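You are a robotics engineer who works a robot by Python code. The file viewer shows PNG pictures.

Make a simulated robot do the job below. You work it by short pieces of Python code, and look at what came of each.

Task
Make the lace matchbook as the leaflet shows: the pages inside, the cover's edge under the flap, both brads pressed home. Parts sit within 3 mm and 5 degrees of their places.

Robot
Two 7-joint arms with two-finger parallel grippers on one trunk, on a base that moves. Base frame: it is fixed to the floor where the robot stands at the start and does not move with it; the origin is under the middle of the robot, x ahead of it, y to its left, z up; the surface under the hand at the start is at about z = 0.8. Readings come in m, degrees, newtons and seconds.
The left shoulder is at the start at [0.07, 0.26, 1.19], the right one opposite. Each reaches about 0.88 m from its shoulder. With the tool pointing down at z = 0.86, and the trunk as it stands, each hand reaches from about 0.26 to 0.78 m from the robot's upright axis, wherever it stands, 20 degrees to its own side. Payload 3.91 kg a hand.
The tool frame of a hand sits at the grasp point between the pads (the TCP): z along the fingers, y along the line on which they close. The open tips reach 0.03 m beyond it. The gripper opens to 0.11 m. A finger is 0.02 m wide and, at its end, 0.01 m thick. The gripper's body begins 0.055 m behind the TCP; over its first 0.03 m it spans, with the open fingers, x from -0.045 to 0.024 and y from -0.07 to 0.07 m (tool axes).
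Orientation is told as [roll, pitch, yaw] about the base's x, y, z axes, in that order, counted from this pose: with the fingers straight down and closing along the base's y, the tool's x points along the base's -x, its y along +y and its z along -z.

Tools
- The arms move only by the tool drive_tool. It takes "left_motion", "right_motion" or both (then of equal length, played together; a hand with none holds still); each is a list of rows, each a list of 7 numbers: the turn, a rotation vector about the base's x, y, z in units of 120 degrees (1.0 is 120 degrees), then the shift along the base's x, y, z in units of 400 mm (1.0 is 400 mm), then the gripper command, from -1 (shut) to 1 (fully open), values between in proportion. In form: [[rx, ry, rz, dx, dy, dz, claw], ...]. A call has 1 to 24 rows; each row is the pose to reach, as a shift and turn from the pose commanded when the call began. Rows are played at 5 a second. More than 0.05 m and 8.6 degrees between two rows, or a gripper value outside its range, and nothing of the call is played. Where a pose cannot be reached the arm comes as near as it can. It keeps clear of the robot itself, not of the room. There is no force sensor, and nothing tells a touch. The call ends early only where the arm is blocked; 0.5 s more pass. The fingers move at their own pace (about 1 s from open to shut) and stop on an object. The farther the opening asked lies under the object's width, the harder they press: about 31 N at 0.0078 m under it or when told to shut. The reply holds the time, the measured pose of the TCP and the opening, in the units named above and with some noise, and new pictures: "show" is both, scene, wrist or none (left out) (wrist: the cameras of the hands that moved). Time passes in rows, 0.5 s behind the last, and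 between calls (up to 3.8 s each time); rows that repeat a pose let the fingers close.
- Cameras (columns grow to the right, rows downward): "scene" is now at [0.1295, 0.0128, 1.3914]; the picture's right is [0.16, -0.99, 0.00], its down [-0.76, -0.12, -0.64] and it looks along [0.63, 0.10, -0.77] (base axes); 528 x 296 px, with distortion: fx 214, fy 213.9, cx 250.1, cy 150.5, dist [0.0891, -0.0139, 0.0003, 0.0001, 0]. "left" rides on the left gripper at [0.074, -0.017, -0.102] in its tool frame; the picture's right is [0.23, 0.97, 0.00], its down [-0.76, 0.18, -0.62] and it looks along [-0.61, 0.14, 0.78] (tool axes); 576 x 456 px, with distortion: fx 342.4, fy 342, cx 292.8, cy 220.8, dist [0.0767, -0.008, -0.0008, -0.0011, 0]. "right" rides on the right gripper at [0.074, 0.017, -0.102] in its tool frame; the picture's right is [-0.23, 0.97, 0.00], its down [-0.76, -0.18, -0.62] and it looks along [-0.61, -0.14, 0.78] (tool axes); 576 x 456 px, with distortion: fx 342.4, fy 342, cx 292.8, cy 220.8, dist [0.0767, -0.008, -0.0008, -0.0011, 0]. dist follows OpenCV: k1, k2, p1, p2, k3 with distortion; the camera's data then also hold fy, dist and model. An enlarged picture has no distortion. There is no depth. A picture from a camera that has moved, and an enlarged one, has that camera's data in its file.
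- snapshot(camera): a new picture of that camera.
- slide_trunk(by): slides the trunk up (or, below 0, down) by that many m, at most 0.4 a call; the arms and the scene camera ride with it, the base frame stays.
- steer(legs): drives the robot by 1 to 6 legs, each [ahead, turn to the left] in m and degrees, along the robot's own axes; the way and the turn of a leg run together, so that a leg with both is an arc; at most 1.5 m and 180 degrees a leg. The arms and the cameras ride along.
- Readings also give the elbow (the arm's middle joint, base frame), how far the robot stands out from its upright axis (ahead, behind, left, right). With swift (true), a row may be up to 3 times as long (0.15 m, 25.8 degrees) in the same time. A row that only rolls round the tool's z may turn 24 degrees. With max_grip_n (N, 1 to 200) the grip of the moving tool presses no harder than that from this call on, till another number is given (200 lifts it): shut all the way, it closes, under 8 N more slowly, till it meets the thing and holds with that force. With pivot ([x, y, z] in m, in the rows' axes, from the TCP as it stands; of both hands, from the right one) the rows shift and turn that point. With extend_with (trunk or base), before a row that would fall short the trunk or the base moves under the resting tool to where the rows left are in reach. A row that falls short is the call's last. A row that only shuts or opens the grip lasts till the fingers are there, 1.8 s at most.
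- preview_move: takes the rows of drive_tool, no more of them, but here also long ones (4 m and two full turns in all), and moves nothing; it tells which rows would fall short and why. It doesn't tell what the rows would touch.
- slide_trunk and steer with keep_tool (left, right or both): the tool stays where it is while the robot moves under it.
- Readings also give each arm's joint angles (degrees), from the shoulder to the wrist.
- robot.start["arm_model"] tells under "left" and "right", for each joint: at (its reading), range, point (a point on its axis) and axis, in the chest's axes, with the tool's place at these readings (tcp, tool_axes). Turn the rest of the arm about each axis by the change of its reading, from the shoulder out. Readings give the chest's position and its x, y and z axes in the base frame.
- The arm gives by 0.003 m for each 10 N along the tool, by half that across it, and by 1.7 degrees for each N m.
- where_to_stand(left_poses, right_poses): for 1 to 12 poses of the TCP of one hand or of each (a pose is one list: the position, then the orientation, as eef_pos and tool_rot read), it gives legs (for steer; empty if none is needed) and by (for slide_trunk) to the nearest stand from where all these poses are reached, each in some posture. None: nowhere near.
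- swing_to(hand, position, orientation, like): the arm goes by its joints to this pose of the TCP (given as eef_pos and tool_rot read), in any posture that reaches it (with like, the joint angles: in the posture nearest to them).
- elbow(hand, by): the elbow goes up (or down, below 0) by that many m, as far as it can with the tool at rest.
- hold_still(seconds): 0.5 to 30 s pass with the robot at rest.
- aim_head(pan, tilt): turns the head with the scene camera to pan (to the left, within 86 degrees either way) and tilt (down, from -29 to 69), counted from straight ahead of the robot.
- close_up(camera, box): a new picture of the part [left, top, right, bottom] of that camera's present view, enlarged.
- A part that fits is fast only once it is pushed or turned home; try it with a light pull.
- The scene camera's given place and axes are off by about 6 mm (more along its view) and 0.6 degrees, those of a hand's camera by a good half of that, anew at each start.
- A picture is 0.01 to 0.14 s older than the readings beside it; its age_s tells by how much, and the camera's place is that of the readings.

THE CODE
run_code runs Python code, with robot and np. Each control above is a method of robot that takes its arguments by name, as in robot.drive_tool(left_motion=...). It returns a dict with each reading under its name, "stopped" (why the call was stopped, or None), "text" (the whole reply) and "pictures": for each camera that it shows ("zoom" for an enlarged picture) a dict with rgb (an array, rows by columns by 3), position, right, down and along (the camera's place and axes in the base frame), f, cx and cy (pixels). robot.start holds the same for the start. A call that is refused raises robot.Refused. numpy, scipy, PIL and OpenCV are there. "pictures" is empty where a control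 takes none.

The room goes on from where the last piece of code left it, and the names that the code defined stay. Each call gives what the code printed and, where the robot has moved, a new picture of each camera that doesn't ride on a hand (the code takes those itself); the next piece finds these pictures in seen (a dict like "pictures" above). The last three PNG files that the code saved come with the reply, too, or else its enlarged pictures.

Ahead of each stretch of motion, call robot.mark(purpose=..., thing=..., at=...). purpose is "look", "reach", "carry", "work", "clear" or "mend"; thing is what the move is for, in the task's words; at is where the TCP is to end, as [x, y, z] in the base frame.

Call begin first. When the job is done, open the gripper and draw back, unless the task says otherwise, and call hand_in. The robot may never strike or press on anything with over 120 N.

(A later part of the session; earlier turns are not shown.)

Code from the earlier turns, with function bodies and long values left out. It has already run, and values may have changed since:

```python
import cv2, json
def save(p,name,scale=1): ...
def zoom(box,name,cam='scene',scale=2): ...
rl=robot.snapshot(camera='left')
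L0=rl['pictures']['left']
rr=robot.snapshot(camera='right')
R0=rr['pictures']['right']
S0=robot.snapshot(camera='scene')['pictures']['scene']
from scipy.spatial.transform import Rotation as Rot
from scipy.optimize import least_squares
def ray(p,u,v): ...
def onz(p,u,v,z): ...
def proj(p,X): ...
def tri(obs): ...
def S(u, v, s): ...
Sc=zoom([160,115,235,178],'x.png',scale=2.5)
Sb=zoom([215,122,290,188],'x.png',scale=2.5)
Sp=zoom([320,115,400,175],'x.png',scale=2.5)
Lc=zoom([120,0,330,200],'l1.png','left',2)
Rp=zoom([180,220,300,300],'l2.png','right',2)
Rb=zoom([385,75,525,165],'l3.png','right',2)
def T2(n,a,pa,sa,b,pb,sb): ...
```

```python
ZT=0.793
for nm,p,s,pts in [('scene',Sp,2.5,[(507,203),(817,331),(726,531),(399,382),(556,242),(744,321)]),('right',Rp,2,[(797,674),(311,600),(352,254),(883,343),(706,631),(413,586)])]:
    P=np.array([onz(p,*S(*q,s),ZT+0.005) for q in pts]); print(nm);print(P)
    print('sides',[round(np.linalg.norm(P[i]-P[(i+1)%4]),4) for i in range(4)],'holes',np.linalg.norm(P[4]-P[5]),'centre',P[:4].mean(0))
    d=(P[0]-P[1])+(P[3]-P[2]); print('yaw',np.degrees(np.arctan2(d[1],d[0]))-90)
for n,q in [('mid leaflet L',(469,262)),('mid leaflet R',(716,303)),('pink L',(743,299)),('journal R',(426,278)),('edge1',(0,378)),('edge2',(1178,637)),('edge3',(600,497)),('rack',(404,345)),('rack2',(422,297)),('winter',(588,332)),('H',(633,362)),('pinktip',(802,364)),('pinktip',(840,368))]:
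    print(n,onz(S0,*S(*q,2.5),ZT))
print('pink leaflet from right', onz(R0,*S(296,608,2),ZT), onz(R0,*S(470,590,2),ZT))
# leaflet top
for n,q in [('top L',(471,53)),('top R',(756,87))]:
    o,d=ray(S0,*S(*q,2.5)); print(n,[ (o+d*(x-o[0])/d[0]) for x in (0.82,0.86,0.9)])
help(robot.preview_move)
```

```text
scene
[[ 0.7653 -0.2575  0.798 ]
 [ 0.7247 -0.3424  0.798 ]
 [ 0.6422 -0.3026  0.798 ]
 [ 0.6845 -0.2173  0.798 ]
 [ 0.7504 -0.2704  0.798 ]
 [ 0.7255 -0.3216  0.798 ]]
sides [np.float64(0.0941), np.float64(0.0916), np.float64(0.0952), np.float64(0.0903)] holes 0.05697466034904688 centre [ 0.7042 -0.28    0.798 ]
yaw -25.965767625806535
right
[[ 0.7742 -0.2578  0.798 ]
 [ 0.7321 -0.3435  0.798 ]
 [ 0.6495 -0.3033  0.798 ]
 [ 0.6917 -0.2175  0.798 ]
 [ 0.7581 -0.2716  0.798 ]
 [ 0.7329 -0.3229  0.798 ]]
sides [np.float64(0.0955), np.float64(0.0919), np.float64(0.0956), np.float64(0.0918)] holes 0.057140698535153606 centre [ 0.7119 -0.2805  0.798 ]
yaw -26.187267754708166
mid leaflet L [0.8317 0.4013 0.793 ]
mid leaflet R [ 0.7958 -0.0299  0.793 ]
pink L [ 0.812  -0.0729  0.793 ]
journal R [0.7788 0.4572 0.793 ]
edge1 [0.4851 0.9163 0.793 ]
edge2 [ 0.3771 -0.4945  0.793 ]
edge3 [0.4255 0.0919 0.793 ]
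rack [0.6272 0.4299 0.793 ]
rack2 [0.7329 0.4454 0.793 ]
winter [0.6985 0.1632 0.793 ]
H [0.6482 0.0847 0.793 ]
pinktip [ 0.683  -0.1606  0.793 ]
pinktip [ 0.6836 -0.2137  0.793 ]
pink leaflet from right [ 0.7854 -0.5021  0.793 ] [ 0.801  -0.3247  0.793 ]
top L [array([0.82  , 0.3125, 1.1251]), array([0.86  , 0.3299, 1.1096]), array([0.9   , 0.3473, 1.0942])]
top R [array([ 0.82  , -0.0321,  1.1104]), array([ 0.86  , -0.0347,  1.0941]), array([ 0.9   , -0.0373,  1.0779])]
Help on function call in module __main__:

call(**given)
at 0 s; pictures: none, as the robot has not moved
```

```python
AM=robot.start['arm_model']
R_BASE=np.diag([-1.,1.,-1.])
def rpy2R(rpy): return Rot.from_euler('xyz',rpy,degrees=True).as_matrix()@R_BASE
def R2rpy(R): return Rot.from_matrix(R@R_BASE.T).as_euler('xyz',degrees=True)
def fk(h,q):
    m=AM[h]; R=np.eye(3); t=np.zeros(3); pts=[]
    for i in range(7):
        p=np.array(m['point'][i]); a=np.array(m['axis'][i]); a=a/np.linalg.norm(a)
        pts.append(R@p+t)
        Ri=Rot.from_rotvec(a*np.radians(q[i]-m['at'][i])).as_matrix()
        t=R@(p-Ri@p)+t; R=R@Ri
    return R@np.array(m['tcp'])+t, R@np.array(m['tool_axes']).T, pts
def ik(h,pos,R,stand=(0,0,0,1.1908),q0=None,w=0.0005):
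    Rb=Rot.from_euler('z',stand[2],degrees=True).as_matrix(); c=np.array([stand[0],stand[1],stand[3]])
    p=Rb.T@(np.array(pos)-c); Rl=Rb.T@R
    rg=np.array(AM[h]['range'],float); mid=rg.mean(1); half=(rg[:,1]-rg[:,0])/2
    q0=np.array(AM[h]['at'] if q0 is None else q0,float); q0=np.clip(q0,rg[:,0]+.5,rg[:,1]-.5)
    def f(q):
        a,B,_=fk(h,q)
        return np.r_[(a-p)*10,Rot.from_matrix(B@Rl.T).as_rotvec()*2,w*20*((q-mid)/half)**3]
    s=least_squares(f,q0,bounds=(rg[:,0],rg[:,1]))
    return s.x,np.linalg.norm(s.fun[:3])/10,np.degrees(np.linalg.norm(s.fun[3:6])/2)
def best_ik(h,pos,R,stand):
    out=[]
    for j7 in (-120,0,120):
        q0=np.array([70,25,-70 if h=='right' else -100,70,-50,20,j7.__float__()])
        q,e,a=ik(h,pos,R,stand,q0); out.append((e+a/200,q,e,a))
    out.sort(key=lambda x:round(x[0],3)); return out[0][1:]
def lean(yaw,al):
    # upright tool at this yaw, then leaned about its own x: al>0 puts the body toward tool +y
    R=rpy2R([0,0,yaw]); ax=R[:,0]
    Rm=Rot.from_rotvec(ax*np.radians(al)).as_matrix()@R
    return Rm
print(lean(0,45)[:,2], R2rpy(lean(0,45)))
def tcp_from_tip(tip,R): return np.array(tip)-0.03*R[:,2]
poses={'pg grasp':('right',[0.708,-0.28,0.824],rpy2R([0,0,154])),
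'pg place':('right',[0.581,0.284,0.825],rpy2R([0,0,2])),
'cov catch':('right',tcp_from_tip([0.71,0.255,0.815],lean(2,-45)),lean(2,-45)),
'cov up':('right',tcp_from_tip([0.64,0.27,0.87],lean(2,-45)),lean(2,-45)),
'cov press':('right',tcp_from_tip([0.59,0.28,0.82],lean(2,-45)),lean(2,-45)),
'brad90':('right',[0.516,0.071,0.835],rpy2R([0,0,90])),
'brad90 pl':('right',[0.544,0.311,0.835],rpy2R([0,0,90])),
'brad0':('right',[0.516,0.071,0.835],rpy2R([0,0,2])),
'hold':('left',tcp_from_tip([0.537,0.30,0.81],lean(2,45)),lean(2,45)),
'flap45':('left',tcp_from_tip([0.50,0.30,0.81],lean(47,45)),lean(47,45)),
'flap90':('left',tcp_from_tip([0.50,0.30,0.81],lean(92,45)),lean(92,45)),
}
for stand in [(0,0,0,1.19),(0.08,0.0,0,1.19),(0.08,0.02,26,1.19),(0.08,0.02,26,1.09)]:
    print(stand)
    for k,(h,p,R) in poses.items():
        q,e,a=best_ik(h,p,R,stand); print('  ',k,np.round(q),round(e,3),round(a,1))
print(robot.where_to_stand(right_poses=[[0.708,-0.28,0.824,0,0,154]])['text'])
```

```text
[ 0.     -0.7071 -0.7071] [-45.   0.   0.]
(0, 0, 0, 1.19)
   pg grasp [  85.    2. -147.   22.  -54.   48.  -25.] 0.001 0.5
   pg place [ 71. -23. -80.  41. -62. -23. 140.] 0.071 24.1
   cov catch [  76.  -23. -140.   17.    2.   38. -172.] 0.054 10.4
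   cov up [  84.  -23. -134.   29.   -3.   39. -172.] 0.016 3.5
   cov press [  79.  -23. -122.   33.  -17.   31.  172.] 0.007 1.6
   brad90 [  92.  -15. -116.   66.  -66.   12.   84.] 0.0 0.0
   brad90 pl [ 73. -23. -85.  48. -61. -19.  61.] 0.075 25.3
   brad0 [ 102.  -21. -138.   73.  -42.   25. -172.] 0.0 0.0
   hold [ 69.  55. -87.  80. -53.  31. 120.] 0.0 0.0
   flap45 [ 16.  59. -26. 116. -50. -18. 156.] 0.0 0.0
   flap90 [  56.   57.  -86.  129.  -43.  -68. -141.] 0.0 0.0
(0.08, 0.0, 0, 1.19)
   pg grasp [  91.   22. -118.   64.  -65.   12.  -20.] 0.0 0.0
   pg place [ 73. -23. -86.  52. -67. -19. 155.] 0.057 20.4
   cov catch [  78.  -23. -139.   26.    1.   39. -172.] 0.014 2.8
   cov up [  91.  -19. -130.   53.   -6.   25. -171.] 0.0 0.0
   cov press [  87.  -20. -131.   60.   -6.   15. -172.] 0.0 0.0
   brad90 [  93.  -14. -114.   87.  -65.    4.  101.] 0.0 0.0
   brad90 pl [ 72. -23. -87.  59. -66. -19.  73.] 0.064 22.8
   brad0 [  97.  -16. -121.   88.  -57.    8. -168.] 0.0 0.0
   hold [ 59.  65. -78.  99. -51.  23. 125.] 0.0 0.0
   flap45 [  1.  70. -27. 129. -34. -21. 156.] 0.0 0.0
   flap90 [  53.   59.  -90.  141.  -53.  -80. -126.] 0.0 0.0
(0.08, 0.02, 26, 1.19)
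   pg grasp [  89.   70. -110.   94.  -69.   -2.  -15.] 0.0 0.0
   pg place [  95.  -13. -129.   64.  -54.   21. -164.] 0.0 0.0
   cov catch [  93.   17. -141.   76.    5.   11. -172.] 0.0 0.0
   cov up [  98.   21. -131.   94.   -7.   -1. -172.] 0.0 0.0
   cov press [  93.   16. -134.   97.   -2.  -10. -172.] 0.0 0.0
   brad90 [  96.   18. -120.  119.  -63.   -8.  124.] 0.0 0.0
   brad90 pl [  91.  -15. -117.   59.  -67.   14.  103.] 0.0 0.0
   brad0 [  97.   17. -121.  119.  -61.   -8. -148.] 0.0 0.0
   hold [ 76.  22. -96.  71. -55.  33. 119.] 0.0 0.0
   flap45 [ 46.  37. -60. 110. -54. -21. 156.] 0.0 0.0
   flap90 [  72.   26. -103.  122.  -50.  -66. -132.] 0.0 0.0
(0.08, 0.02, 26, 1.09)
   pg grasp [ 116.   71. -126.  100.  -78.    6.  -11.] 0.0 0.0
   pg place [ 108.  -11. -128.   72.  -55.   29. -160.] 0.0 0.0
   cov catch [ 103.   23. -132.   85.   -7.   13. -172.] 0.0 0.0
   cov up [ 103.   26. -116.   99.  -24.    2. -170.] 0.0 0.0
   cov press [  97.   24. -114.  104.  -24.   -9. -170.] 0.0 0.0
   brad90 [ 111.   19. -118.  126.  -62.    5.  130.] 0.0 0.0
   brad90 pl [ 105.  -14. -118.   68.  -65.   25.  110.] 0.0 0.0
   brad0 [ 112.   18. -119.  126.  -61.    5. -142.] 0.0 0.0
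   hold [ 87.  26. -96.  81. -56.  35. 130.] 0.0 0.0
   flap45 [ 47.  29. -36. 118. -84. -21. 172.] 0.0 0.2
   flap90 [ 103.   13. -120.  133.  -61.  -53.  -89.] 0.0 0.0
legs: [[0.15, 0.0]]
by: 0.0
at 0 s; pictures: scene
```

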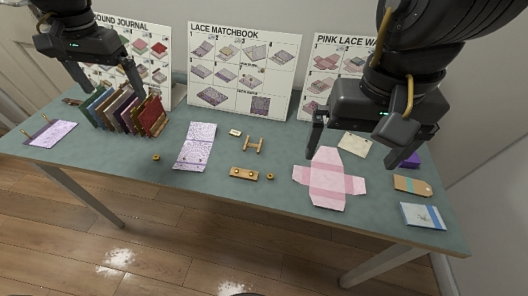

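```python
print('wall floor',onz(S0,*S(1075,640,2.5),0),onz(S0,*S(1125,735,2.5),0))
print('leg foot R',onz(S0,*S(858,718,2.5),0),'leg foot L',onz(S0,*S(303,568,2.5),0))
for z in (0.1,0.2,0.3,0.4): print('base front',onz(S0,*S(605,734,2.5),z))
def arc(d,a):
    a=np.radians(a); return (d*np.sin(a)/a, d*(1-np.cos(a))/a)
poses2=dict(poses)
for y in (-15,):
    poses2['cov catch%d'%y]=('right',tcp_from_tip([0.71,0.255,0.815],lean(y,-45)),lean(y,-45))
    poses2['cov press%d'%y]=('right',tcp_from_tip([0.59,0.28,0.82],lean(y,-45)),lean(y,-45))
for k in ('brad0','flap90','cov up'): poses2.pop(k)
for d,a,hz in [(0.12,30,1.19),(0.12,36,1.19),(0.15,36,1.19),(0.12,42,1.19)]:
    stand=(*arc(d,a),a,hz); print(np.round(stand,3))
    for k,(h,p,R) in poses2.items():
        q,e,an=best_ik(h,p,R,stand); print('  ',k,np.round(q),round(e,3),round(an,1))
F1=zoom([100,90,200,190],'l1.png','left',2)
F2=zoom([390,150,490,250],'l2.png','left',2)
F3=zoom([290,105,340,165],'l3.png','scene',2.5)
```

```text
wall floor [ 0.6544 -0.9465  0.    ] [ 0.4811 -0.9734  0.    ]
leg foot R [ 0.4054 -0.4477  0.    ] leg foot L [0.5173 0.9022 0.    ]
base front [0.2742 0.0777 0.1   ]
base front [0.263  0.0726 0.2   ]
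base front [0.2518 0.0676 0.3   ]
base front [0.2406 0.0626 0.4   ]
[ 0.115  0.031 30.     1.19 ]
   pg grasp [ 78.  82. -98. 104. -71.  -6. -13.] 0.0 0.0
   pg place [  95.   -5. -124.   79.  -57.   11. -156.] 0.0 0.0
   cov catch [  97.   23. -147.   90.    9.    1. -172.] 0.0 0.0
   cov press [  95.   21. -137.  108.    0.  -20. -172.] 0.0 0.0
   brad90 [  96.   19. -122.  129.  -63.  -14.  135.] 0.0 0.0
   brad90 pl [  92.   -8. -115.   76.  -66.    8.  116.] 0.0 0.0
   hold [ 76.  21. -96.  76. -55.  29. 121.] 0.0 0.0
   flap45 [ 47.  35. -64. 114. -53. -22. 157.] 0.0 0.0
   cov catch-15 [  86.   32. -121.   98.  -13.  -19. -171.] 0.0 0.0
   cov press-15 [  80.   26. -113.  113.  -22.  -40. -164.] 0.0 0.0
[ 0.112  0.036 36.     1.19 ]
   pg grasp [-19. 101. -20. 108. -50.  -1. -10.] 0.0 0.0
   pg place [  96.    5. -123.   88.  -58.    7. -152.] 0.0 0.0
   cov catch [ 46.  40. -49.  92. -56. -14. 149.] 0.0 0.0
   cov press [  99.   25. -147.  113.    8.  -24. -172.] 0.0 0.0
   brad90 [  96.   26. -124.  135.  -63.  -18.  139.] 0.0 0.0
   brad90 pl [  93.    1. -116.   86.  -64.    5.  122.] 0.0 0.0
   hold [ 77.  10. -99.  67. -55.  34. 118.] 0.0 0.0
   flap45 [ 51.  27. -67. 108. -55. -21. 155.] 0.0 0.0
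   cov catch-15 [  87.   41. -123.  104.  -11.  -22. -172.] 0.0 0.0
   cov press-15 [  75.   36. -107.  118.  -24.  -45. -167.] 0.0 0.0
[ 0.14   0.046 36.     1.19 ]
   pg grasp [ -6. 103. -36. 113. -47.  -3. -10.] 0.0 0.0
   pg place [  95.    5. -121.   94.  -59.    4. -147.] 0.0 0.0
   cov catch [ 44.  41. -48.  99. -56. -17. 153.] 0.0 0.0
   cov press [ 42.  36. -55. 117. -56. -34. 167.] 0.0 0.0
   brad90 [  96.   22. -127.  140.  -62.  -22.  147.] 0.0 0.0
   brad90 pl [  94.    0. -116.   92.  -64.    3.  128.] 0.0 0.0
   hold [ 76.  14. -97.  77. -55.  29. 121.] 0.0 0.0
   flap45 [ 50.  30. -69. 114. -54. -23. 158.] 0.0 0.0
   cov catch-15 [  86.   42. -123.  110.  -10.  -28. -172.] 0.0 0.0
   cov press-15 [  71.   36. -103.  123.  -28.  -50. -166.] 0.0 0.0
[ 0.11   0.042 42.     1.19 ]
   pg grasp [  7. 106. -56. 109. -39.   1. -11.] 0.0 0.0
   pg place [  96.   14. -122.   96.  -59.    2. -149.] 0.0 0.0
   cov catch [ 39.  48. -42.  99. -55. -14. 151.] 0.0 0.0
   cov press [ 37.  44. -49. 117. -54. -31. 166.] 0.0 0.0
   brad90 [  96.   33. -127.  141.  -63.  -22.  143.] 0.0 0.0
   brad90 pl [  94.    9. -117.   95.  -64.    2.  127.] 0.0 0.0
   hold [  79.   -2. -105.   56.  -55.   41.  115.] 0.0 0.0
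   flap45 [ 53.  19. -70. 101. -56. -19. 153.] 0.0 0.0
   cov catch-15 [  91.   49. -132.  109.   -5.  -25. -172.] 0.0 0.0
   cov press-15 [  68.   46.  -99.  124.  -27.  -48. -170.] 0.0 0.0
at 0 s; pictures: l1.png, l2.png, l3.png
```

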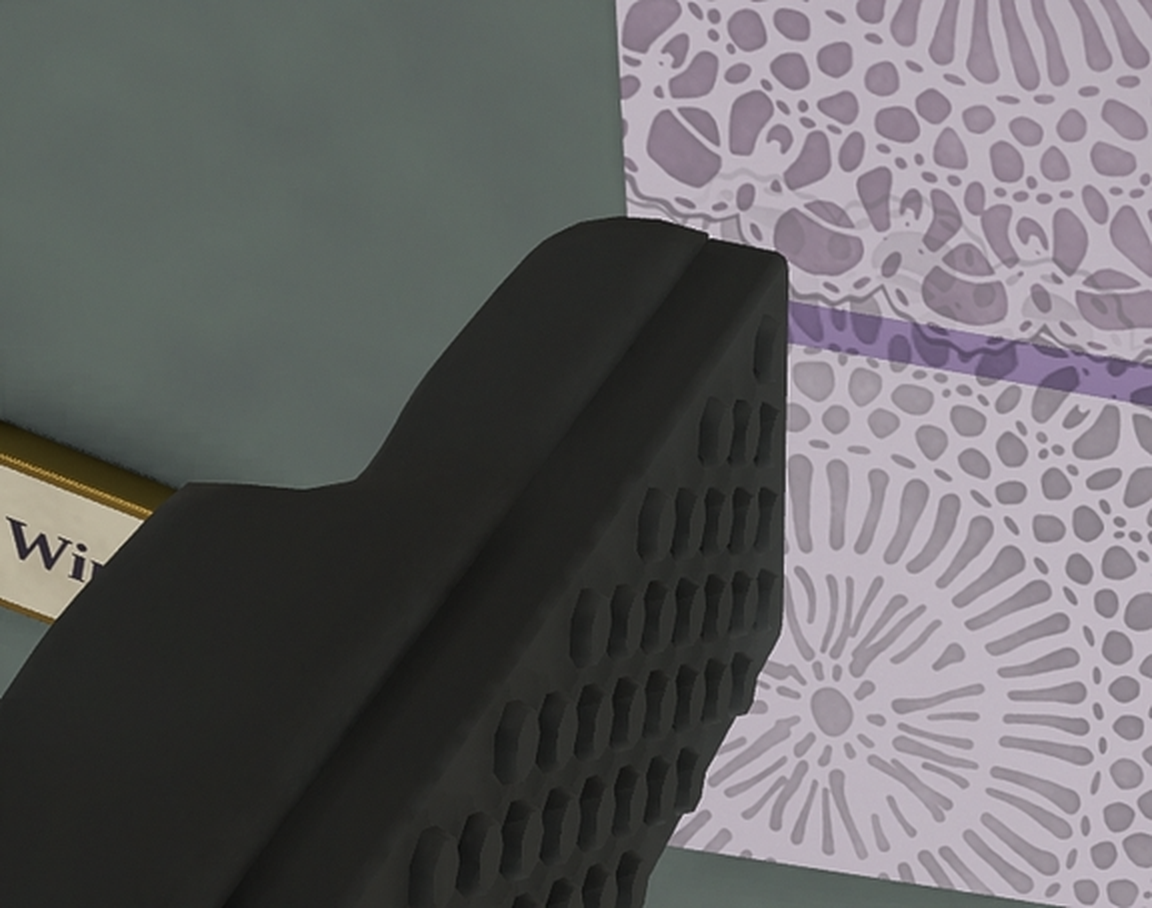

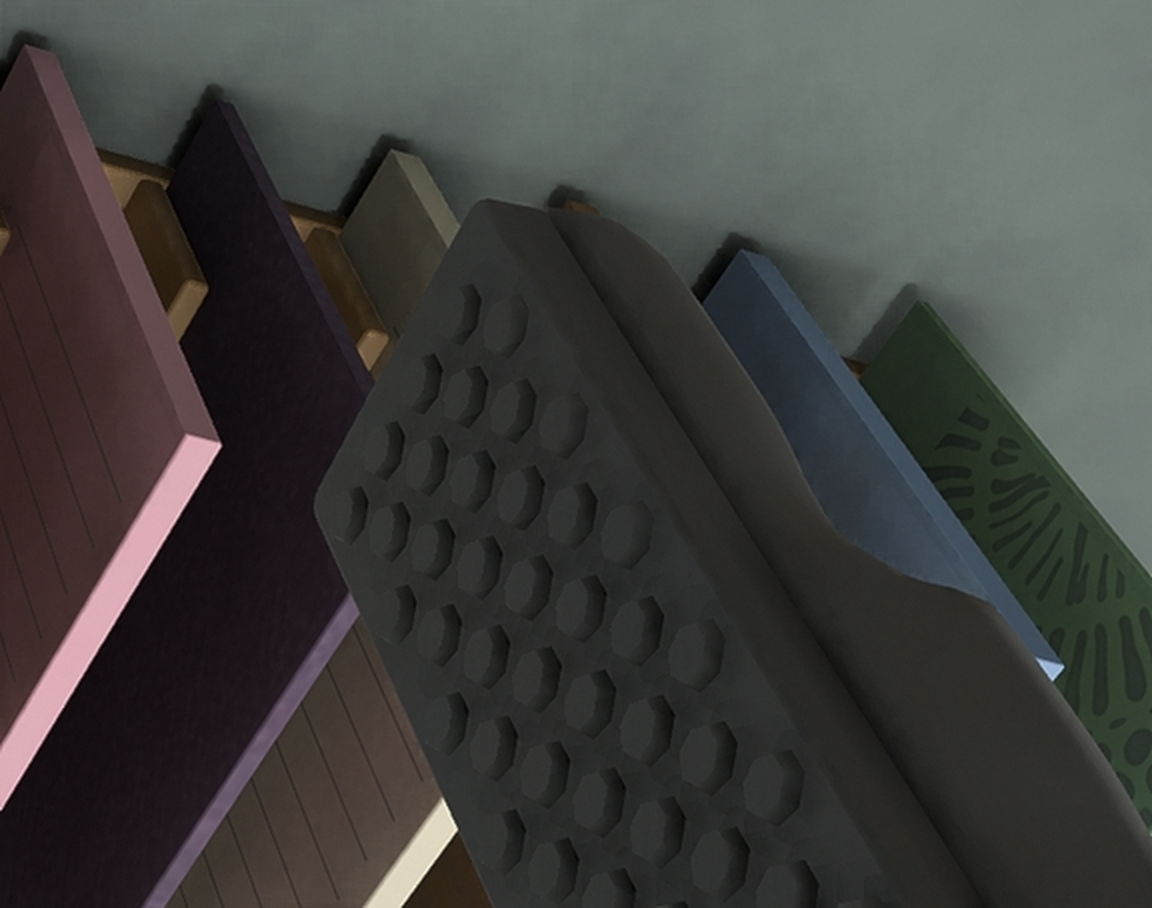

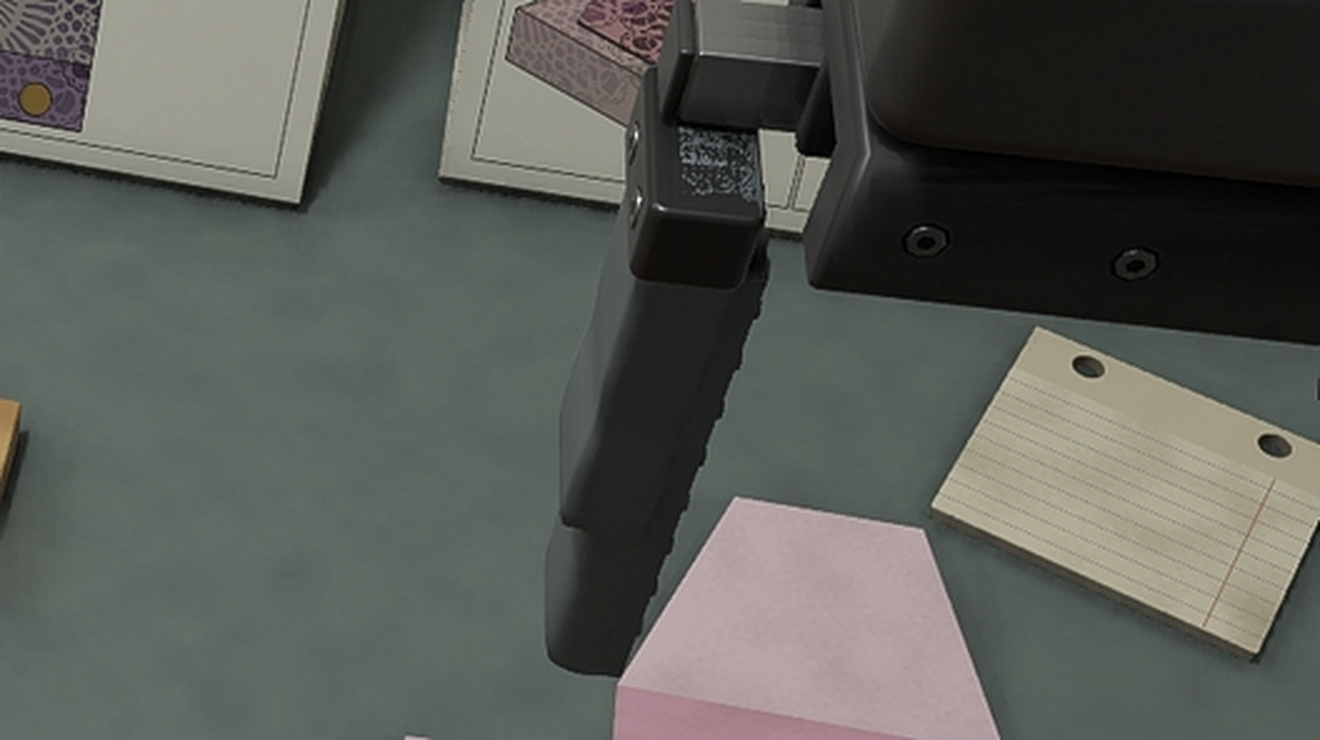

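```python
H1=zoom([285,40,465,185],'l1.png','scene',2.5)
F4=zoom([390,100,490,200],'l2.png','right',2)
F5=zoom([100,150,200,250],'l3.png','right',2)
def toolpose(r,h): return np.array(r[h+'_eef_pos']),rpy2R(r[h+'_tool_rot'])
CAM={'left':dict(p=np.array([0.074,-0.017,-0.102])),'right':dict(p=np.array([0.074,0.017,-0.102]))}
for h,pics in (('left',(F1,F2)),('right',(F5,F4))):
    t,R=toolpose(robot.start,h)
    for pic,sg in zip(pics,(-1,1)):
        print(h,sg,proj(pic,[t+R@np.array([x,sg*0.055,0.03]) for x in (0.01,-0.01)])*2+0.5)
    print(h,'cam in tool',R.T@(pics[0]['position']-t), R.T@pics[0]['right'],R.T@pics[0]['down'],R.T@pics[0]['along'])
rs=[robot.snapshot(camera='left') for i in range(6)]
print(rs[0].keys()); print(np.array([x['pictures']['left']['position'] for x in rs]))
```

```text
left -1 [[625.6878 235.5915]
 [630.5945 635.4744]]
left 1 [[349.004  192.0803]
 [182.524  515.4519]]
left cam in tool [ 0.0736 -0.0149 -0.1031] [ 0.2258  0.9742 -0.0021] [-0.7631  0.1755 -0.622 ] [-0.6055  0.1421  0.783 ]
right -1 [[677.153  191.3721]
 [851.5337 516.6809]]
right 1 [[407.2992 139.8231]
 [408.4384 541.7957]]
right cam in tool [ 0.0725  0.0181 -0.1021] [-0.2262  0.9741 -0.0004] [-0.7614 -0.1771 -0.6236] [-0.6074 -0.1407  0.7817]
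dict_keys(['stopped', 'text', 'taken', 'pictures'])
[[0.4252 0.3617 1.2134]
 [0.4252 0.3617 1.2134]
 [0.4252 0.3617 1.2134]
 [0.4252 0.3617 1.2134]
 [0.4252 0.3617 1.2134]
 [0.4252 0.3617 1.2134]]
at 0 s; pictures: l1.png, l2.png, l3.png
```

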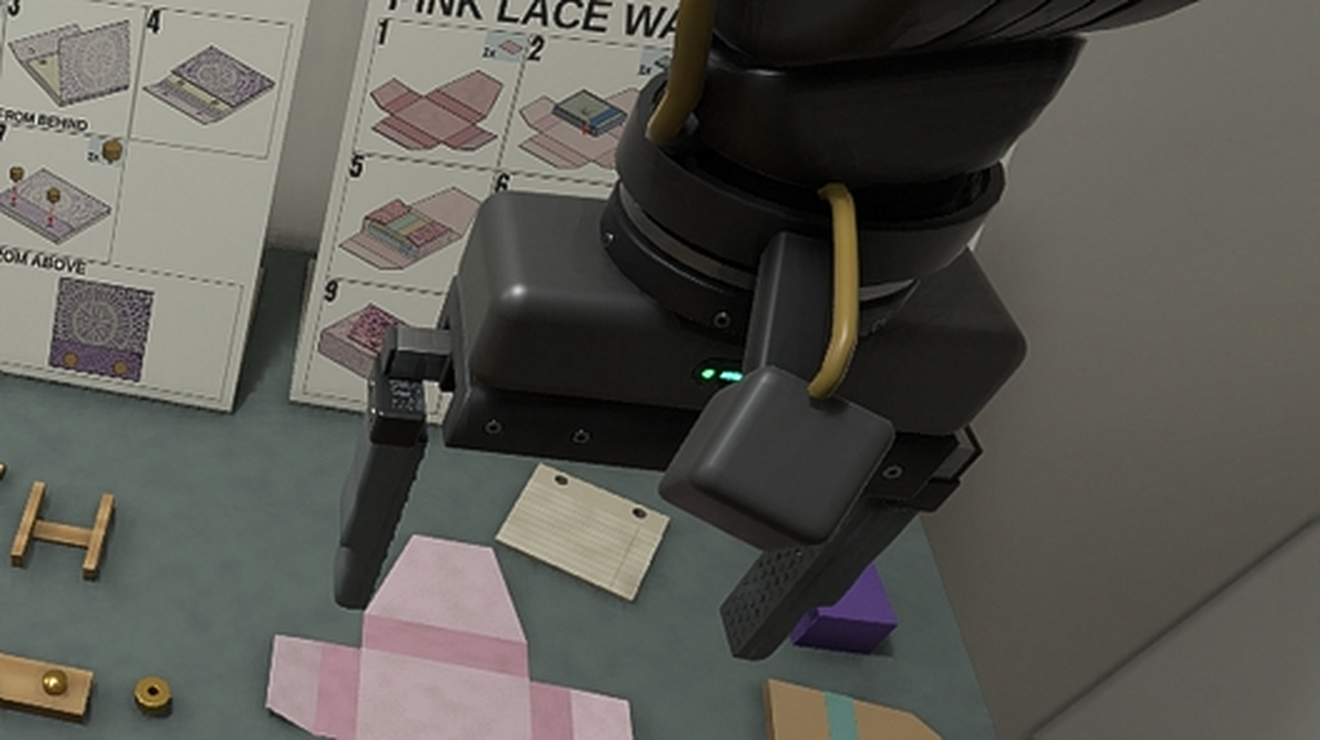

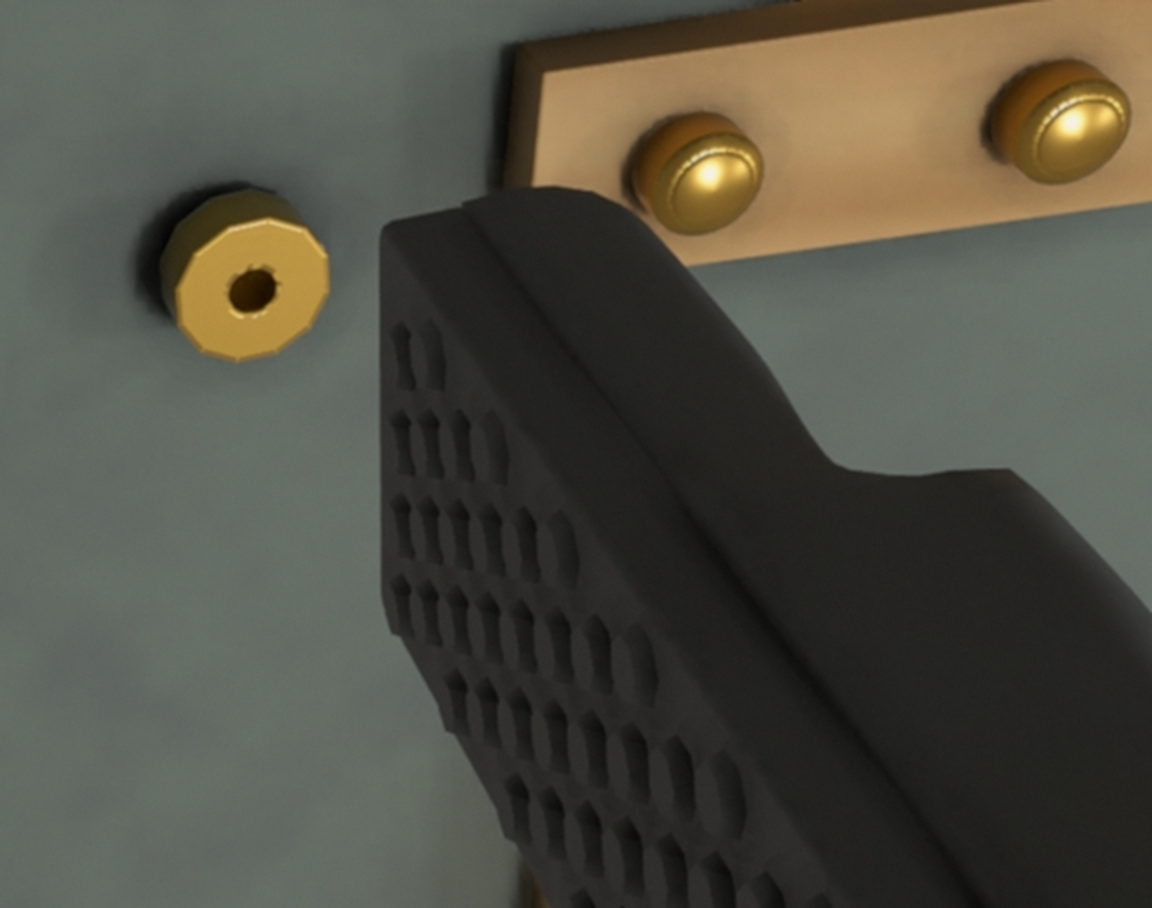

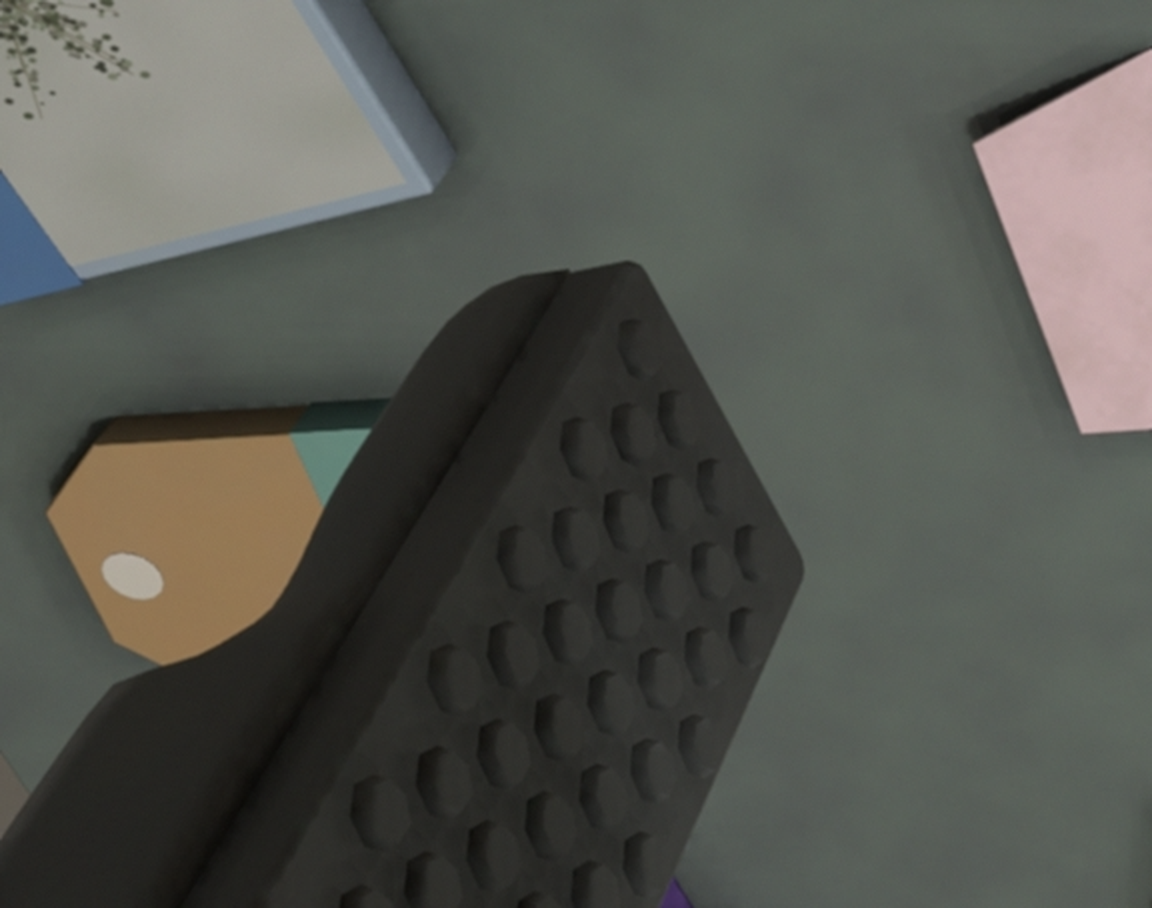

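```python
for stand in [(0.12,0,35,1.19),(0.12,0,39,1.19)]:
    print(np.round(stand,3))
    for k,(h,p,R) in poses2.items():
        q,e,an=best_ik(h,p,R,stand); print('  ',k,np.round(q),round(e,3),round(an,1))
# nominal hand-camera mounts, from the first pictures
def orth(M):
    U,_,V=np.linalg.svd(M); return U@V
CAM['left']['R']=orth(np.array([[0.2262,0.9741,0],[-0.7614,0.1768,-0.6236],[-0.6074,0.1410,0.7817]]).T)
CAM['right']['R']=orth(np.array([[-0.2262,0.9741,0],[-0.7614,-0.1768,-0.6236],[-0.6074,-0.1410,0.7817]]).T)
def camR(p): return orth(np.array([p['right'],p['down'],p['along']]).T)
def tool_from_pic(h,p):
    R=camR(p)@CAM[h]['R'].T; return np.array(p['position'])-R@CAM[h]['p'],R
for h,p in (('left',L0),('right',R0)):
    t,R=tool_from_pic(h,p); print(h,t,R2rpy(R))
robot.mark(purpose='reach',thing='pages',at=[0.708,-0.28,0.824])
r=robot.steer(legs=[[0.12,0]]); print(r['text'])
L1=robot.snapshot(camera='left')['pictures']['left']; R1=robot.snapshot(camera='right')['pictures']['right']
for h,p in (('left',L1),('right',R1)):
    t,R=tool_from_pic(h,p); print(h,t,R2rpy(R))
save(L1,'l1.png',1.5); save(R1,'l2.png',1.5)
```

```text
[ 0.12  0.   35.    1.19]
   pg grasp [ 59.  87. -80. 110. -71.  -8.  -8.] 0.0 0.0
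   pg place [  95.   -3. -124.   79.  -57.   11. -154.] 0.0 0.0
   cov catch [  97.   27. -145.   92.    6.   -2. -172.] 0.0 0.0
   cov press [  92.   26. -131.  109.   -5.  -23. -172.] 0.0 0.0
   brad90 [  96.   20. -122.  130.  -63.  -14.  140.] 0.0 0.0
   brad90 pl [  92.   -6. -115.   75.  -66.    9.  118.] 0.0 0.0
   hold [  79.   14. -101.   67.  -55.   37.  115.] 0.0 0.0
   flap45 [ 51.  33. -66. 108. -54. -16. 153.] 0.0 0.0
   cov catch-15 [  85.   35. -119.  100.  -15.  -23. -170.] 0.0 0.0
   cov press-15 [  79.   28. -111.  113.  -24.  -43. -161.] 0.0 0.0
[ 0.12  0.   39.    1.19]
   pg grasp [-13. 102. -27. 113. -49.  -4.  -5.] 0.0 0.0
   pg place [  95.    3. -123.   84.  -58.    9. -151.] 0.0 0.0
   cov catch [ 45.  38. -46.  92. -57. -18. 150.] 0.0 0.0
   cov press [  93.   30. -135.  112.   -2.  -26. -172.] 0.0 0.0
   brad90 [  96.   24. -123.  134.  -63.  -17.  144.] 0.0 0.0
   brad90 pl [  93.   -1. -116.   81.  -65.    7.  122.] 0.0 0.0
   hold [  80.    7. -105.   59.  -55.   42.  113.] 0.0 0.0
   flap45 [ 53.  28. -68. 103. -54. -15. 151.] 0.0 0.0
   cov catch-15 [  83.   42. -116.  103.  -16.  -25. -172.] 0.0 0.0
   cov press-15 [  77.   34. -108.  117.  -26.  -46. -162.] 0.0 0.0
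left [0.4991 0.3787 1.1113] [-0.0082  0.0437 -0.0224]
right [ 0.3726 -0.1057  1.1352] [ 0.0218 -0.0035 -0.1012]
time: 1.4
left_eef_pos: [0.6121, 0.3777, 1.1128]
left_tool_rot: [-0.1, -0.2, 0.0]
left_opening: 0.1101
left_joint angles: [133.5, 44.3, -123.2, 101.9, -83.7, 28.9, 140.2]
left_elbow: [0.4098, 0.5066, 1.3768]
right_eef_pos: [0.4865, -0.1056, 1.1355]
right_tool_rot: [0.0, -0.1, -0.1]
right_opening: 0.1099
right_joint angles: [122.8, 18.8, -83.6, 126.5, -83.6, 34.8, -158.5]
right_elbow: [0.495, -0.3518, 1.393]
trunk travel left (down, up): [-0.7, 0.24]
robot x, y, heading: [0.1151, -0.0011, -0.2]
stands out: [0.549, 0.284, 0.588, 0.419]
chest position: [0.1145, -0.0003, 1.1898]
chest axes: [[1.0, 0.0001, 0.0022], [-0.0001, 1.0, -0.0001], [-0.0022, 0.0001, 1.0]]
head pan, tilt: [9.0, 50.4]
left [0.6136 0.3771 1.1118] [ 0.0117 -0.1247  0.0402]
right [ 0.4863 -0.1078  1.1359] [-0.077  -0.0809 -0.1044]
at 1 s; pictures: scene, l1.png, l2.png
```

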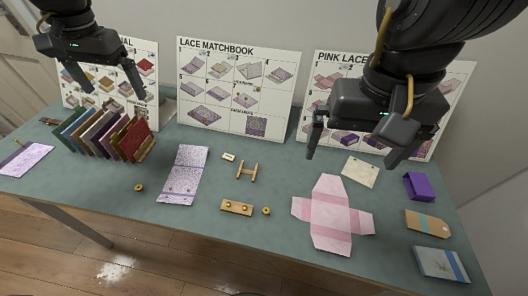

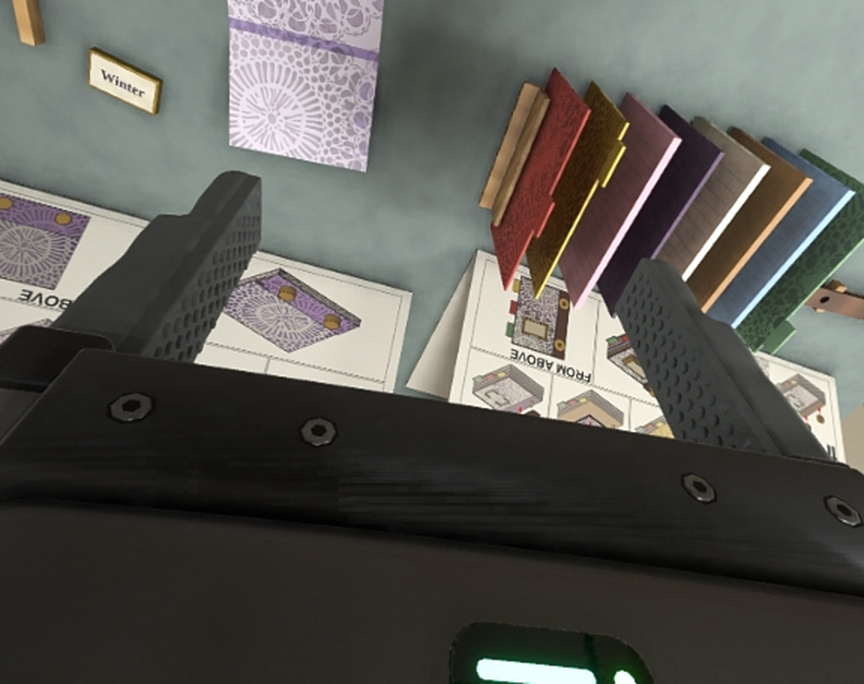

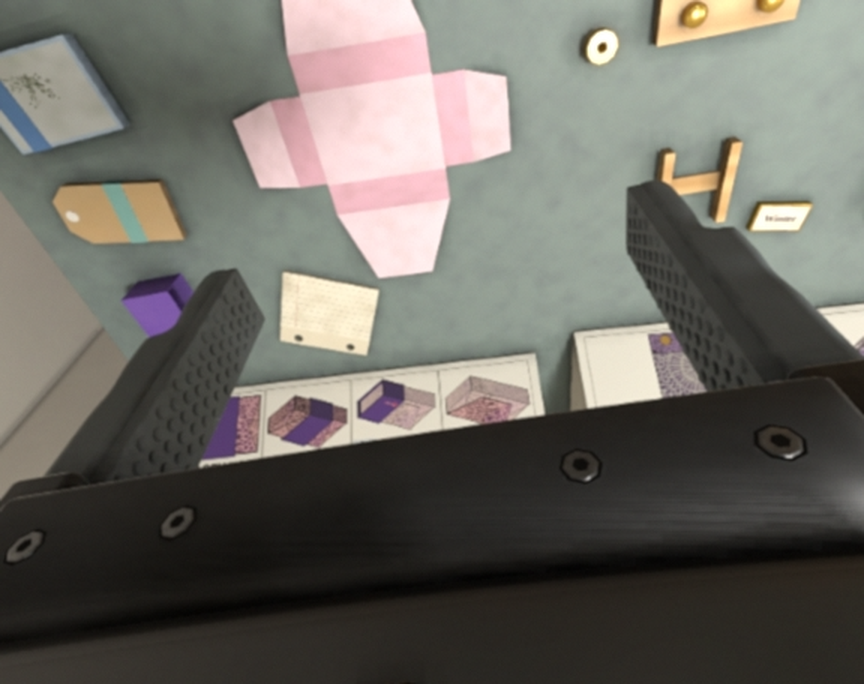

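```python
cmd={'left':[np.array([0.6132,0.3776,1.1120]),rpy2R([0,-0.1,0]),1.0],'right':[np.array([0.4865,-0.1066,1.1356]),rpy2R([0,-0.05,-0.1]),1.0]}
LOG={'left':[],'right':[]}
def g_of(o): return float(np.clip(o/0.055-1,-1,1))
def rows_of(h,path):
    p0,R0,_=cmd[h]; rows=[]
    for p,R,g in path:
        rv=Rot.from_matrix(R@R0.T).as_rotvec()
        rows.append([float(x) for x in np.r_[np.degrees(rv)/120,(np.array(p)-p0)/0.4,g]])
    return rows
def ease(n,k=0.25):
    t=np.arange(1,n+1)/n; v=1/(1-k)
    return np.where(t<k,v*t*t/(2*k),np.where(t>1-k,1-v*(1-t)**2/(2*k),v*(t-k/2)))
def seg(a,b,n,k=0.25):
    rv=Rot.from_matrix(b[1]@a[1].T).as_rotvec(); s=ease(n,k) if k else np.arange(1,n+1)/n
    return [[a[0]+(np.array(b[0])-a[0])*t,Rot.from_rotvec(rv*t).as_matrix()@a[1],a[2]+(b[2]-a[2])*t] for t in s]
def steps(h,path):
    P=[cmd[h]]+list(path)
    return max(np.linalg.norm(np.array(P[i+1][0])-P[i][0]) for i in range(len(path))),max(np.degrees(Rot.from_matrix(P[i+1][1]@P[i][1].T).magnitude()) for i in range(len(path)))
def preview(**paths):
    r=robot.preview_move(**{h+'_motion':rows_of(h,p) for h,p in paths.items()}); print([steps(h,p) for h,p in paths.items()]); print(r['text']); return r
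def go(left=None,right=None,**kw):
    paths={h:p for h,p in (('left',left),('right',right)) if p is not None}
    r=robot.drive_tool(**{h+'_motion':rows_of(h,p) for h,p in paths.items()},**kw)
    for h,p in paths.items(): cmd[h]=[np.array(p[-1][0],float),p[-1][1],p[-1][2]]
    report(r); return r
def report(r):
    global last; last=r
    print('t',r['time'],'stopped',r['stopped'],'chest',r['chest position'])
    if r['stopped']: print(r['text'])
    for h in ('left','right'):
        t,R=toolpose(r,h); pic=robot.snapshot(camera=h)['pictures'][h]; t2,R2=tool_from_pic(h,pic)
        e=(t-cmd[h][0])*1000; e2=(t2-cmd[h][0])*1000; er=np.degrees(Rot.from_matrix(R2@cmd[h][1].T).as_rotvec())
        LOG[h].append(dict(t=r['time'],cmd=[cmd[h][0].copy(),cmd[h][1].copy()],e=e,e2=e2,er=er,q=r[h+'_joint angles'],pic=pic,chest=r['chest position']))
        print(' ',h,'cmd',cmd[h][0],'err mm',np.round(e,1),np.round(e2,1),'rot',np.round(er,2),'open',r[h+'_opening'],'q',r[h+'_joint angles'])
def hz(h,box,name=None,scale=2):
    p=robot.close_up(camera=h,box=box)['pictures']['zoom']
    if name: save(p,name,scale)
    if h!='scene': p['cmd']=[cmd[h][0].copy(),cmd[h][1].copy()]; p['hand']=h
    return p
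a=cmd['right']; path=[]
for t in ease(24,0.12):
    path.append([a[0]+(np.array([0.70,-0.277,0.96])-a[0])*t,rpy2R([0,0,-0.1-178*t]),1.0])
pv=preview(right=path)
```

```text
[(np.float64(0.0153757794688174), np.float64(8.42803030303035))]
every row is in reach
at 1 s; pictures: scene
```

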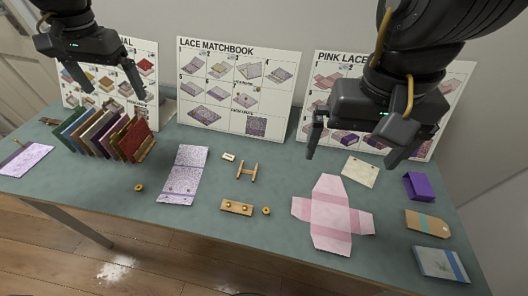

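```python
robot.mark(purpose='reach',thing='pages',at=[0.708,-0.28,0.824])
r=go(right=path)
RA=LOG['right'][-1]['pic']; save(RA,'l1.png',2)
c=proj(RA,[0.708,-0.28,0.798])[0]; print(c)
RAz=hz('right',[int(c[0]-95),max(0,int(c[1]-80)),int(c[0]+95),int(c[1]+80)],'l2.png')
```

```text
t 6.6 stopped None chest [0.1178, -0.0001, 1.1882]
  left cmd [0.6132 0.3776 1.112 ] err mm [ 2.5  0.4 -0.3] [ 4.2 -0.7 -1.4] rot [-0.06  0.07  0.07] open 0.1101 q [133.6, 44.2, -123.2, 101.7, -83.8, 29.1, 140.1]
  right cmd [ 0.7   -0.277  0.96 ] err mm [ 1.5  0.3 -2.2] [ 3.7 -0.3 -1.1] rot [-0.13 -0.29 -0.11] open 0.1099 q [107.7, 29.4, -116.9, 86.6, -72.9, 16.2, -35.8]
[295.2599  71.6834]
at 7 s; pictures: scene, l1.png, l2.png
```

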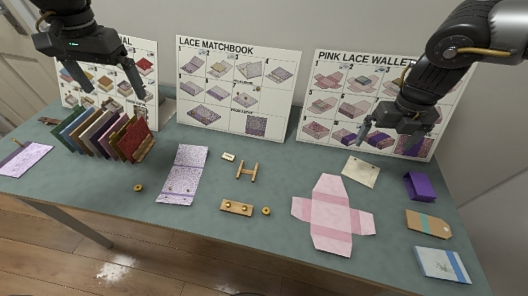

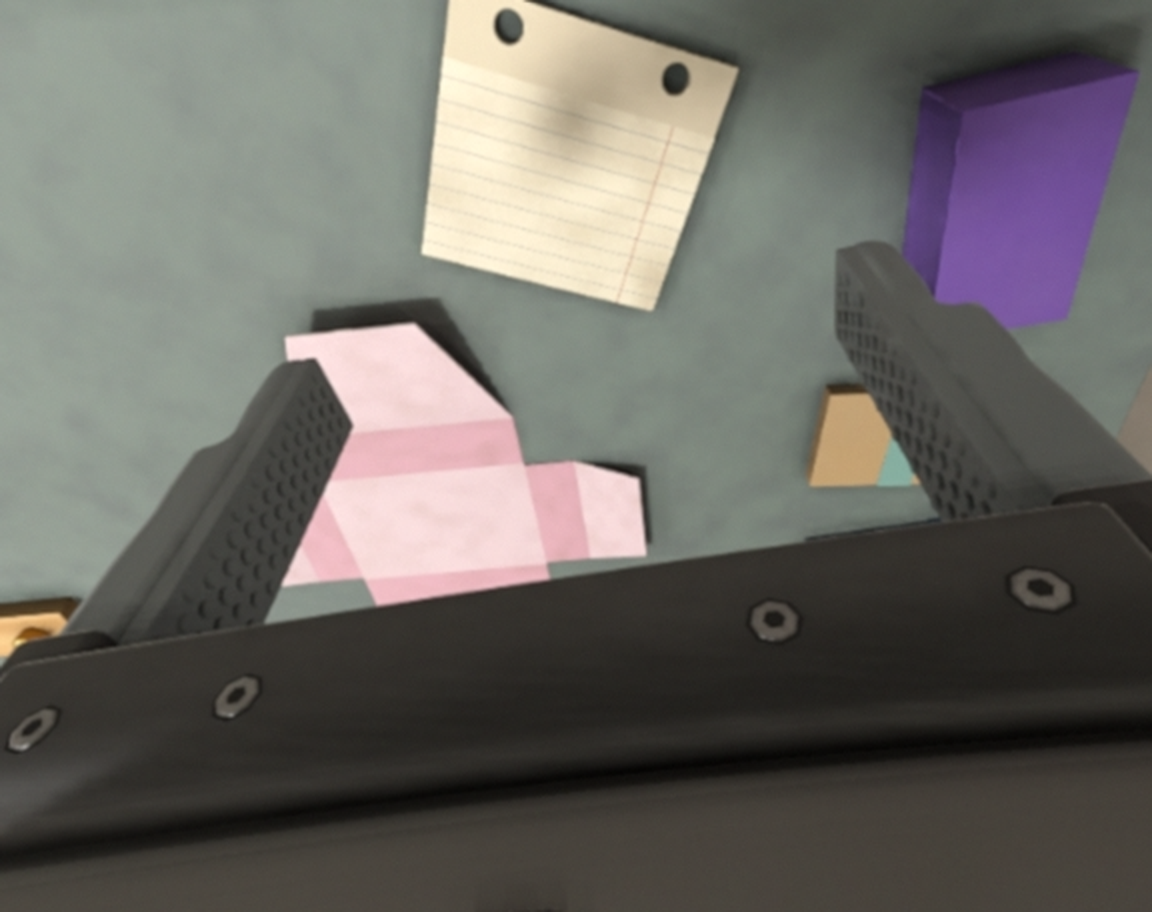

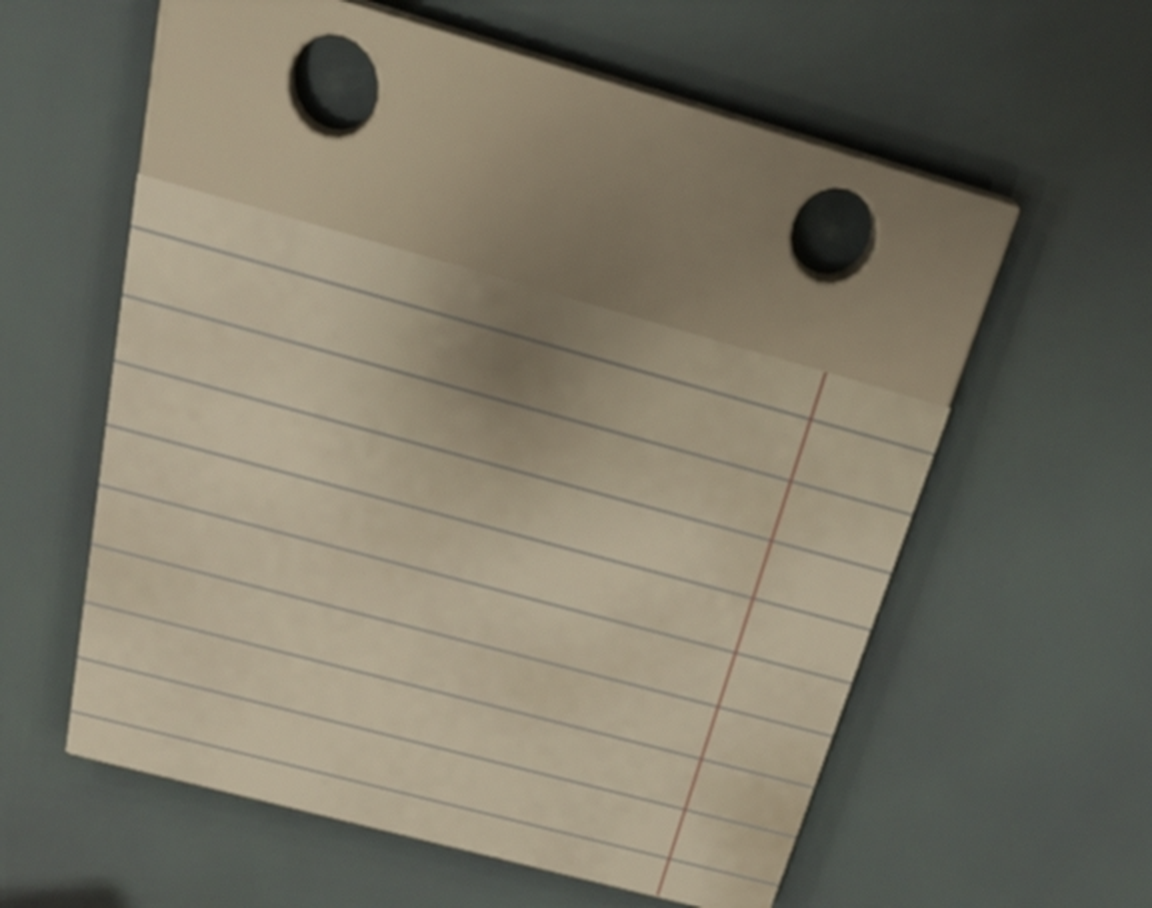

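```python
def corrected(p,h,dl,dp=np.zeros(6),pose=None):
    # dl: mount error (shift in tool axes, rotvec in tool axes); dp: pose noise
    t,R=tool_from_pic(h,p) if pose is None else pose
    t=t+dp[:3]; R=Rot.from_rotvec(dp[3:]).as_matrix()@R
    Rc=R@Rot.from_rotvec(dl[3:]).as_matrix()@CAM[h]['R']
    q=dict(p); q.update(position=t+R@(CAM[h]['p']+dl[:3]),right=Rc[:,0],down=Rc[:,1],along=Rc[:,2]); return q
FING={'right':[(F5,(-1,1),(640,262)),(F5,(-1,-1),(807,570)),(F4,(1,1),(381,225)),(F4,(1,-1),(382,600))],
      'left':[(F1,(-1,1),(789,255)),(F1,(-1,-1),(783,635)),(F2,(1,1),(483,197)),(F2,(1,-1),(311,502))]}
def fing_res(h,dl,fw,fz):
    out=[]
    for p,(sy,sx),uv in FING[h]:
        q=corrected(p,h,dl,pose=(np.zeros(3),np.eye(3)))
        out+=list((proj(q,[sx*fw,sy*0.055,fz])[0]-S(*uv,2))/p['f']*0.16/0.0003)
    return out
def pages_pts(x):
    c=np.array([x[0],x[1],x[2]]); Rz=Rot.from_euler('z',x[3]).as_matrix(); Wd,Ln,hs,hu=x[4:8]
    loc={'A':(Ln/2,Wd/2),'B':(Ln/2,-Wd/2),'C':(-Ln/2,-Wd/2),'D':(-Ln/2,Wd/2),'hA':(hu,hs/2),'hB':(hu,-hs/2)}
    return {k:c+Rz@np.array([*v,0]) for k,v in loc.items()}
OBS=[(Rp,2,{'A':(797,674),'B':(311,600),'C':(352,254),'D':(883,343),'hA':(706,631),'hB':(413,586)}),
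     (RAz,2,{'B':(1020,208),'D':(66,751),'hA':(334,86),'hB':(833,235)}),]
def fit_pages(OBS,x0=None):
    n=len(OBS)
    def f(x):
        dl=x[8:14]; P=pages_pts(x); out=list(dl[:3]/0.0035)+list(dl[3:]/0.006)
        out+=fing_res('right',dl,x[14],x[15])+[(x[14]-0.0097)/0.0005,(x[15]-0.0297)/0.0005]
        for i,(p,s,d) in enumerate(OBS):
            dp=x[16+6*i:22+6*i]; out+=list(dp[:3]/0.0007)+list(dp[3:]/0.0015)
            q=corrected(p,'right',dl,dp)
            for k,uv in d.items(): out+=list((proj(q,P[k])[0]-S(*uv,s))/1.0)
        return np.array(out)
    x=np.r_[0.708,-0.28,0.798,-0.45,0.095,0.0915,0.057,0.0365,np.zeros(6),0.0097,0.0297,np.zeros(6*n)]
    s=least_squares(f,x,x_scale=0.001); cov=np.linalg.inv(s.jac.T@s.jac); sd=np.sqrt(np.diag(cov))
    print('pages',s.x[:8],np.degrees(s.x[3]),'sd',sd[:4]); print('mount',s.x[8:11]*1000,np.degrees(s.x[11:14]),'sd',sd[8:11]*1000,'fing',s.x[14:16],'cost',s.cost*2,len(s.fun)-len(x))
    return s
sp=fit_pages(OBS)
```

```text
pages [ 0.7034 -0.2734  0.8027 -0.4541  0.0939  0.0896  0.056   0.0369] -26.018517604468865 sd [0.0007 0.0007 0.0015 0.0032]
mount [-0.3532  2.954   2.2488] [ 0.0058  0.1741 -0.1257] sd [0.4151 0.4148 0.6261] fing [0.0095 0.0297] cost 3.7913990243343725 20
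at 7 s; pictures: none, as the robot has not moved
```

```python
def rebase(h,d):
    d=np.array(d)/1000; cmd[h][0]=cmd[h][0]+d
rebase('right',[2.8,0,-1.4]); rebase('left',[3.0,0,-0.8])
robot.mark(purpose='reach',thing='pages',at=[0.7034,-0.2734,0.829])
path=seg(cmd['right'],[np.array([0.7034,-0.2734,0.858]),rpy2R([0,0,154]),1.0],7)
print(steps('right',path))
r=go(right=path)
RB=LOG['right'][-1]['pic']; save(RB,'l1.png',2)
RBz=hz('right',[120,10,480,290],'l2.png')
```

```text
(np.float64(0.01917451066938693), np.float64(5.314285714285719))
t 8.5 stopped None chest [0.118, 0.0, 1.1882]
  left cmd [0.6162 0.3776 1.1112] err mm [-0.3  0.4  0.4] [ 1.3 -0.6 -0.7] rot [-0.06  0.08  0.07] open 0.1101 q [133.6, 44.2, -123.2, 101.7, -83.8, 29.1, 140.1]
  right cmd [ 0.7034 -0.2734  0.858 ] err mm [ 0.9  0.3 -0.5] [ 0.4 -0.3 -0.3] rot [-0.2   0.16 -0.04] open 0.1099 q [94.8, 28.4, -114.4, 81.3, -68.9, 7.4, -10.6]
at 9 s; pictures: scene, l1.png, l2.png
```

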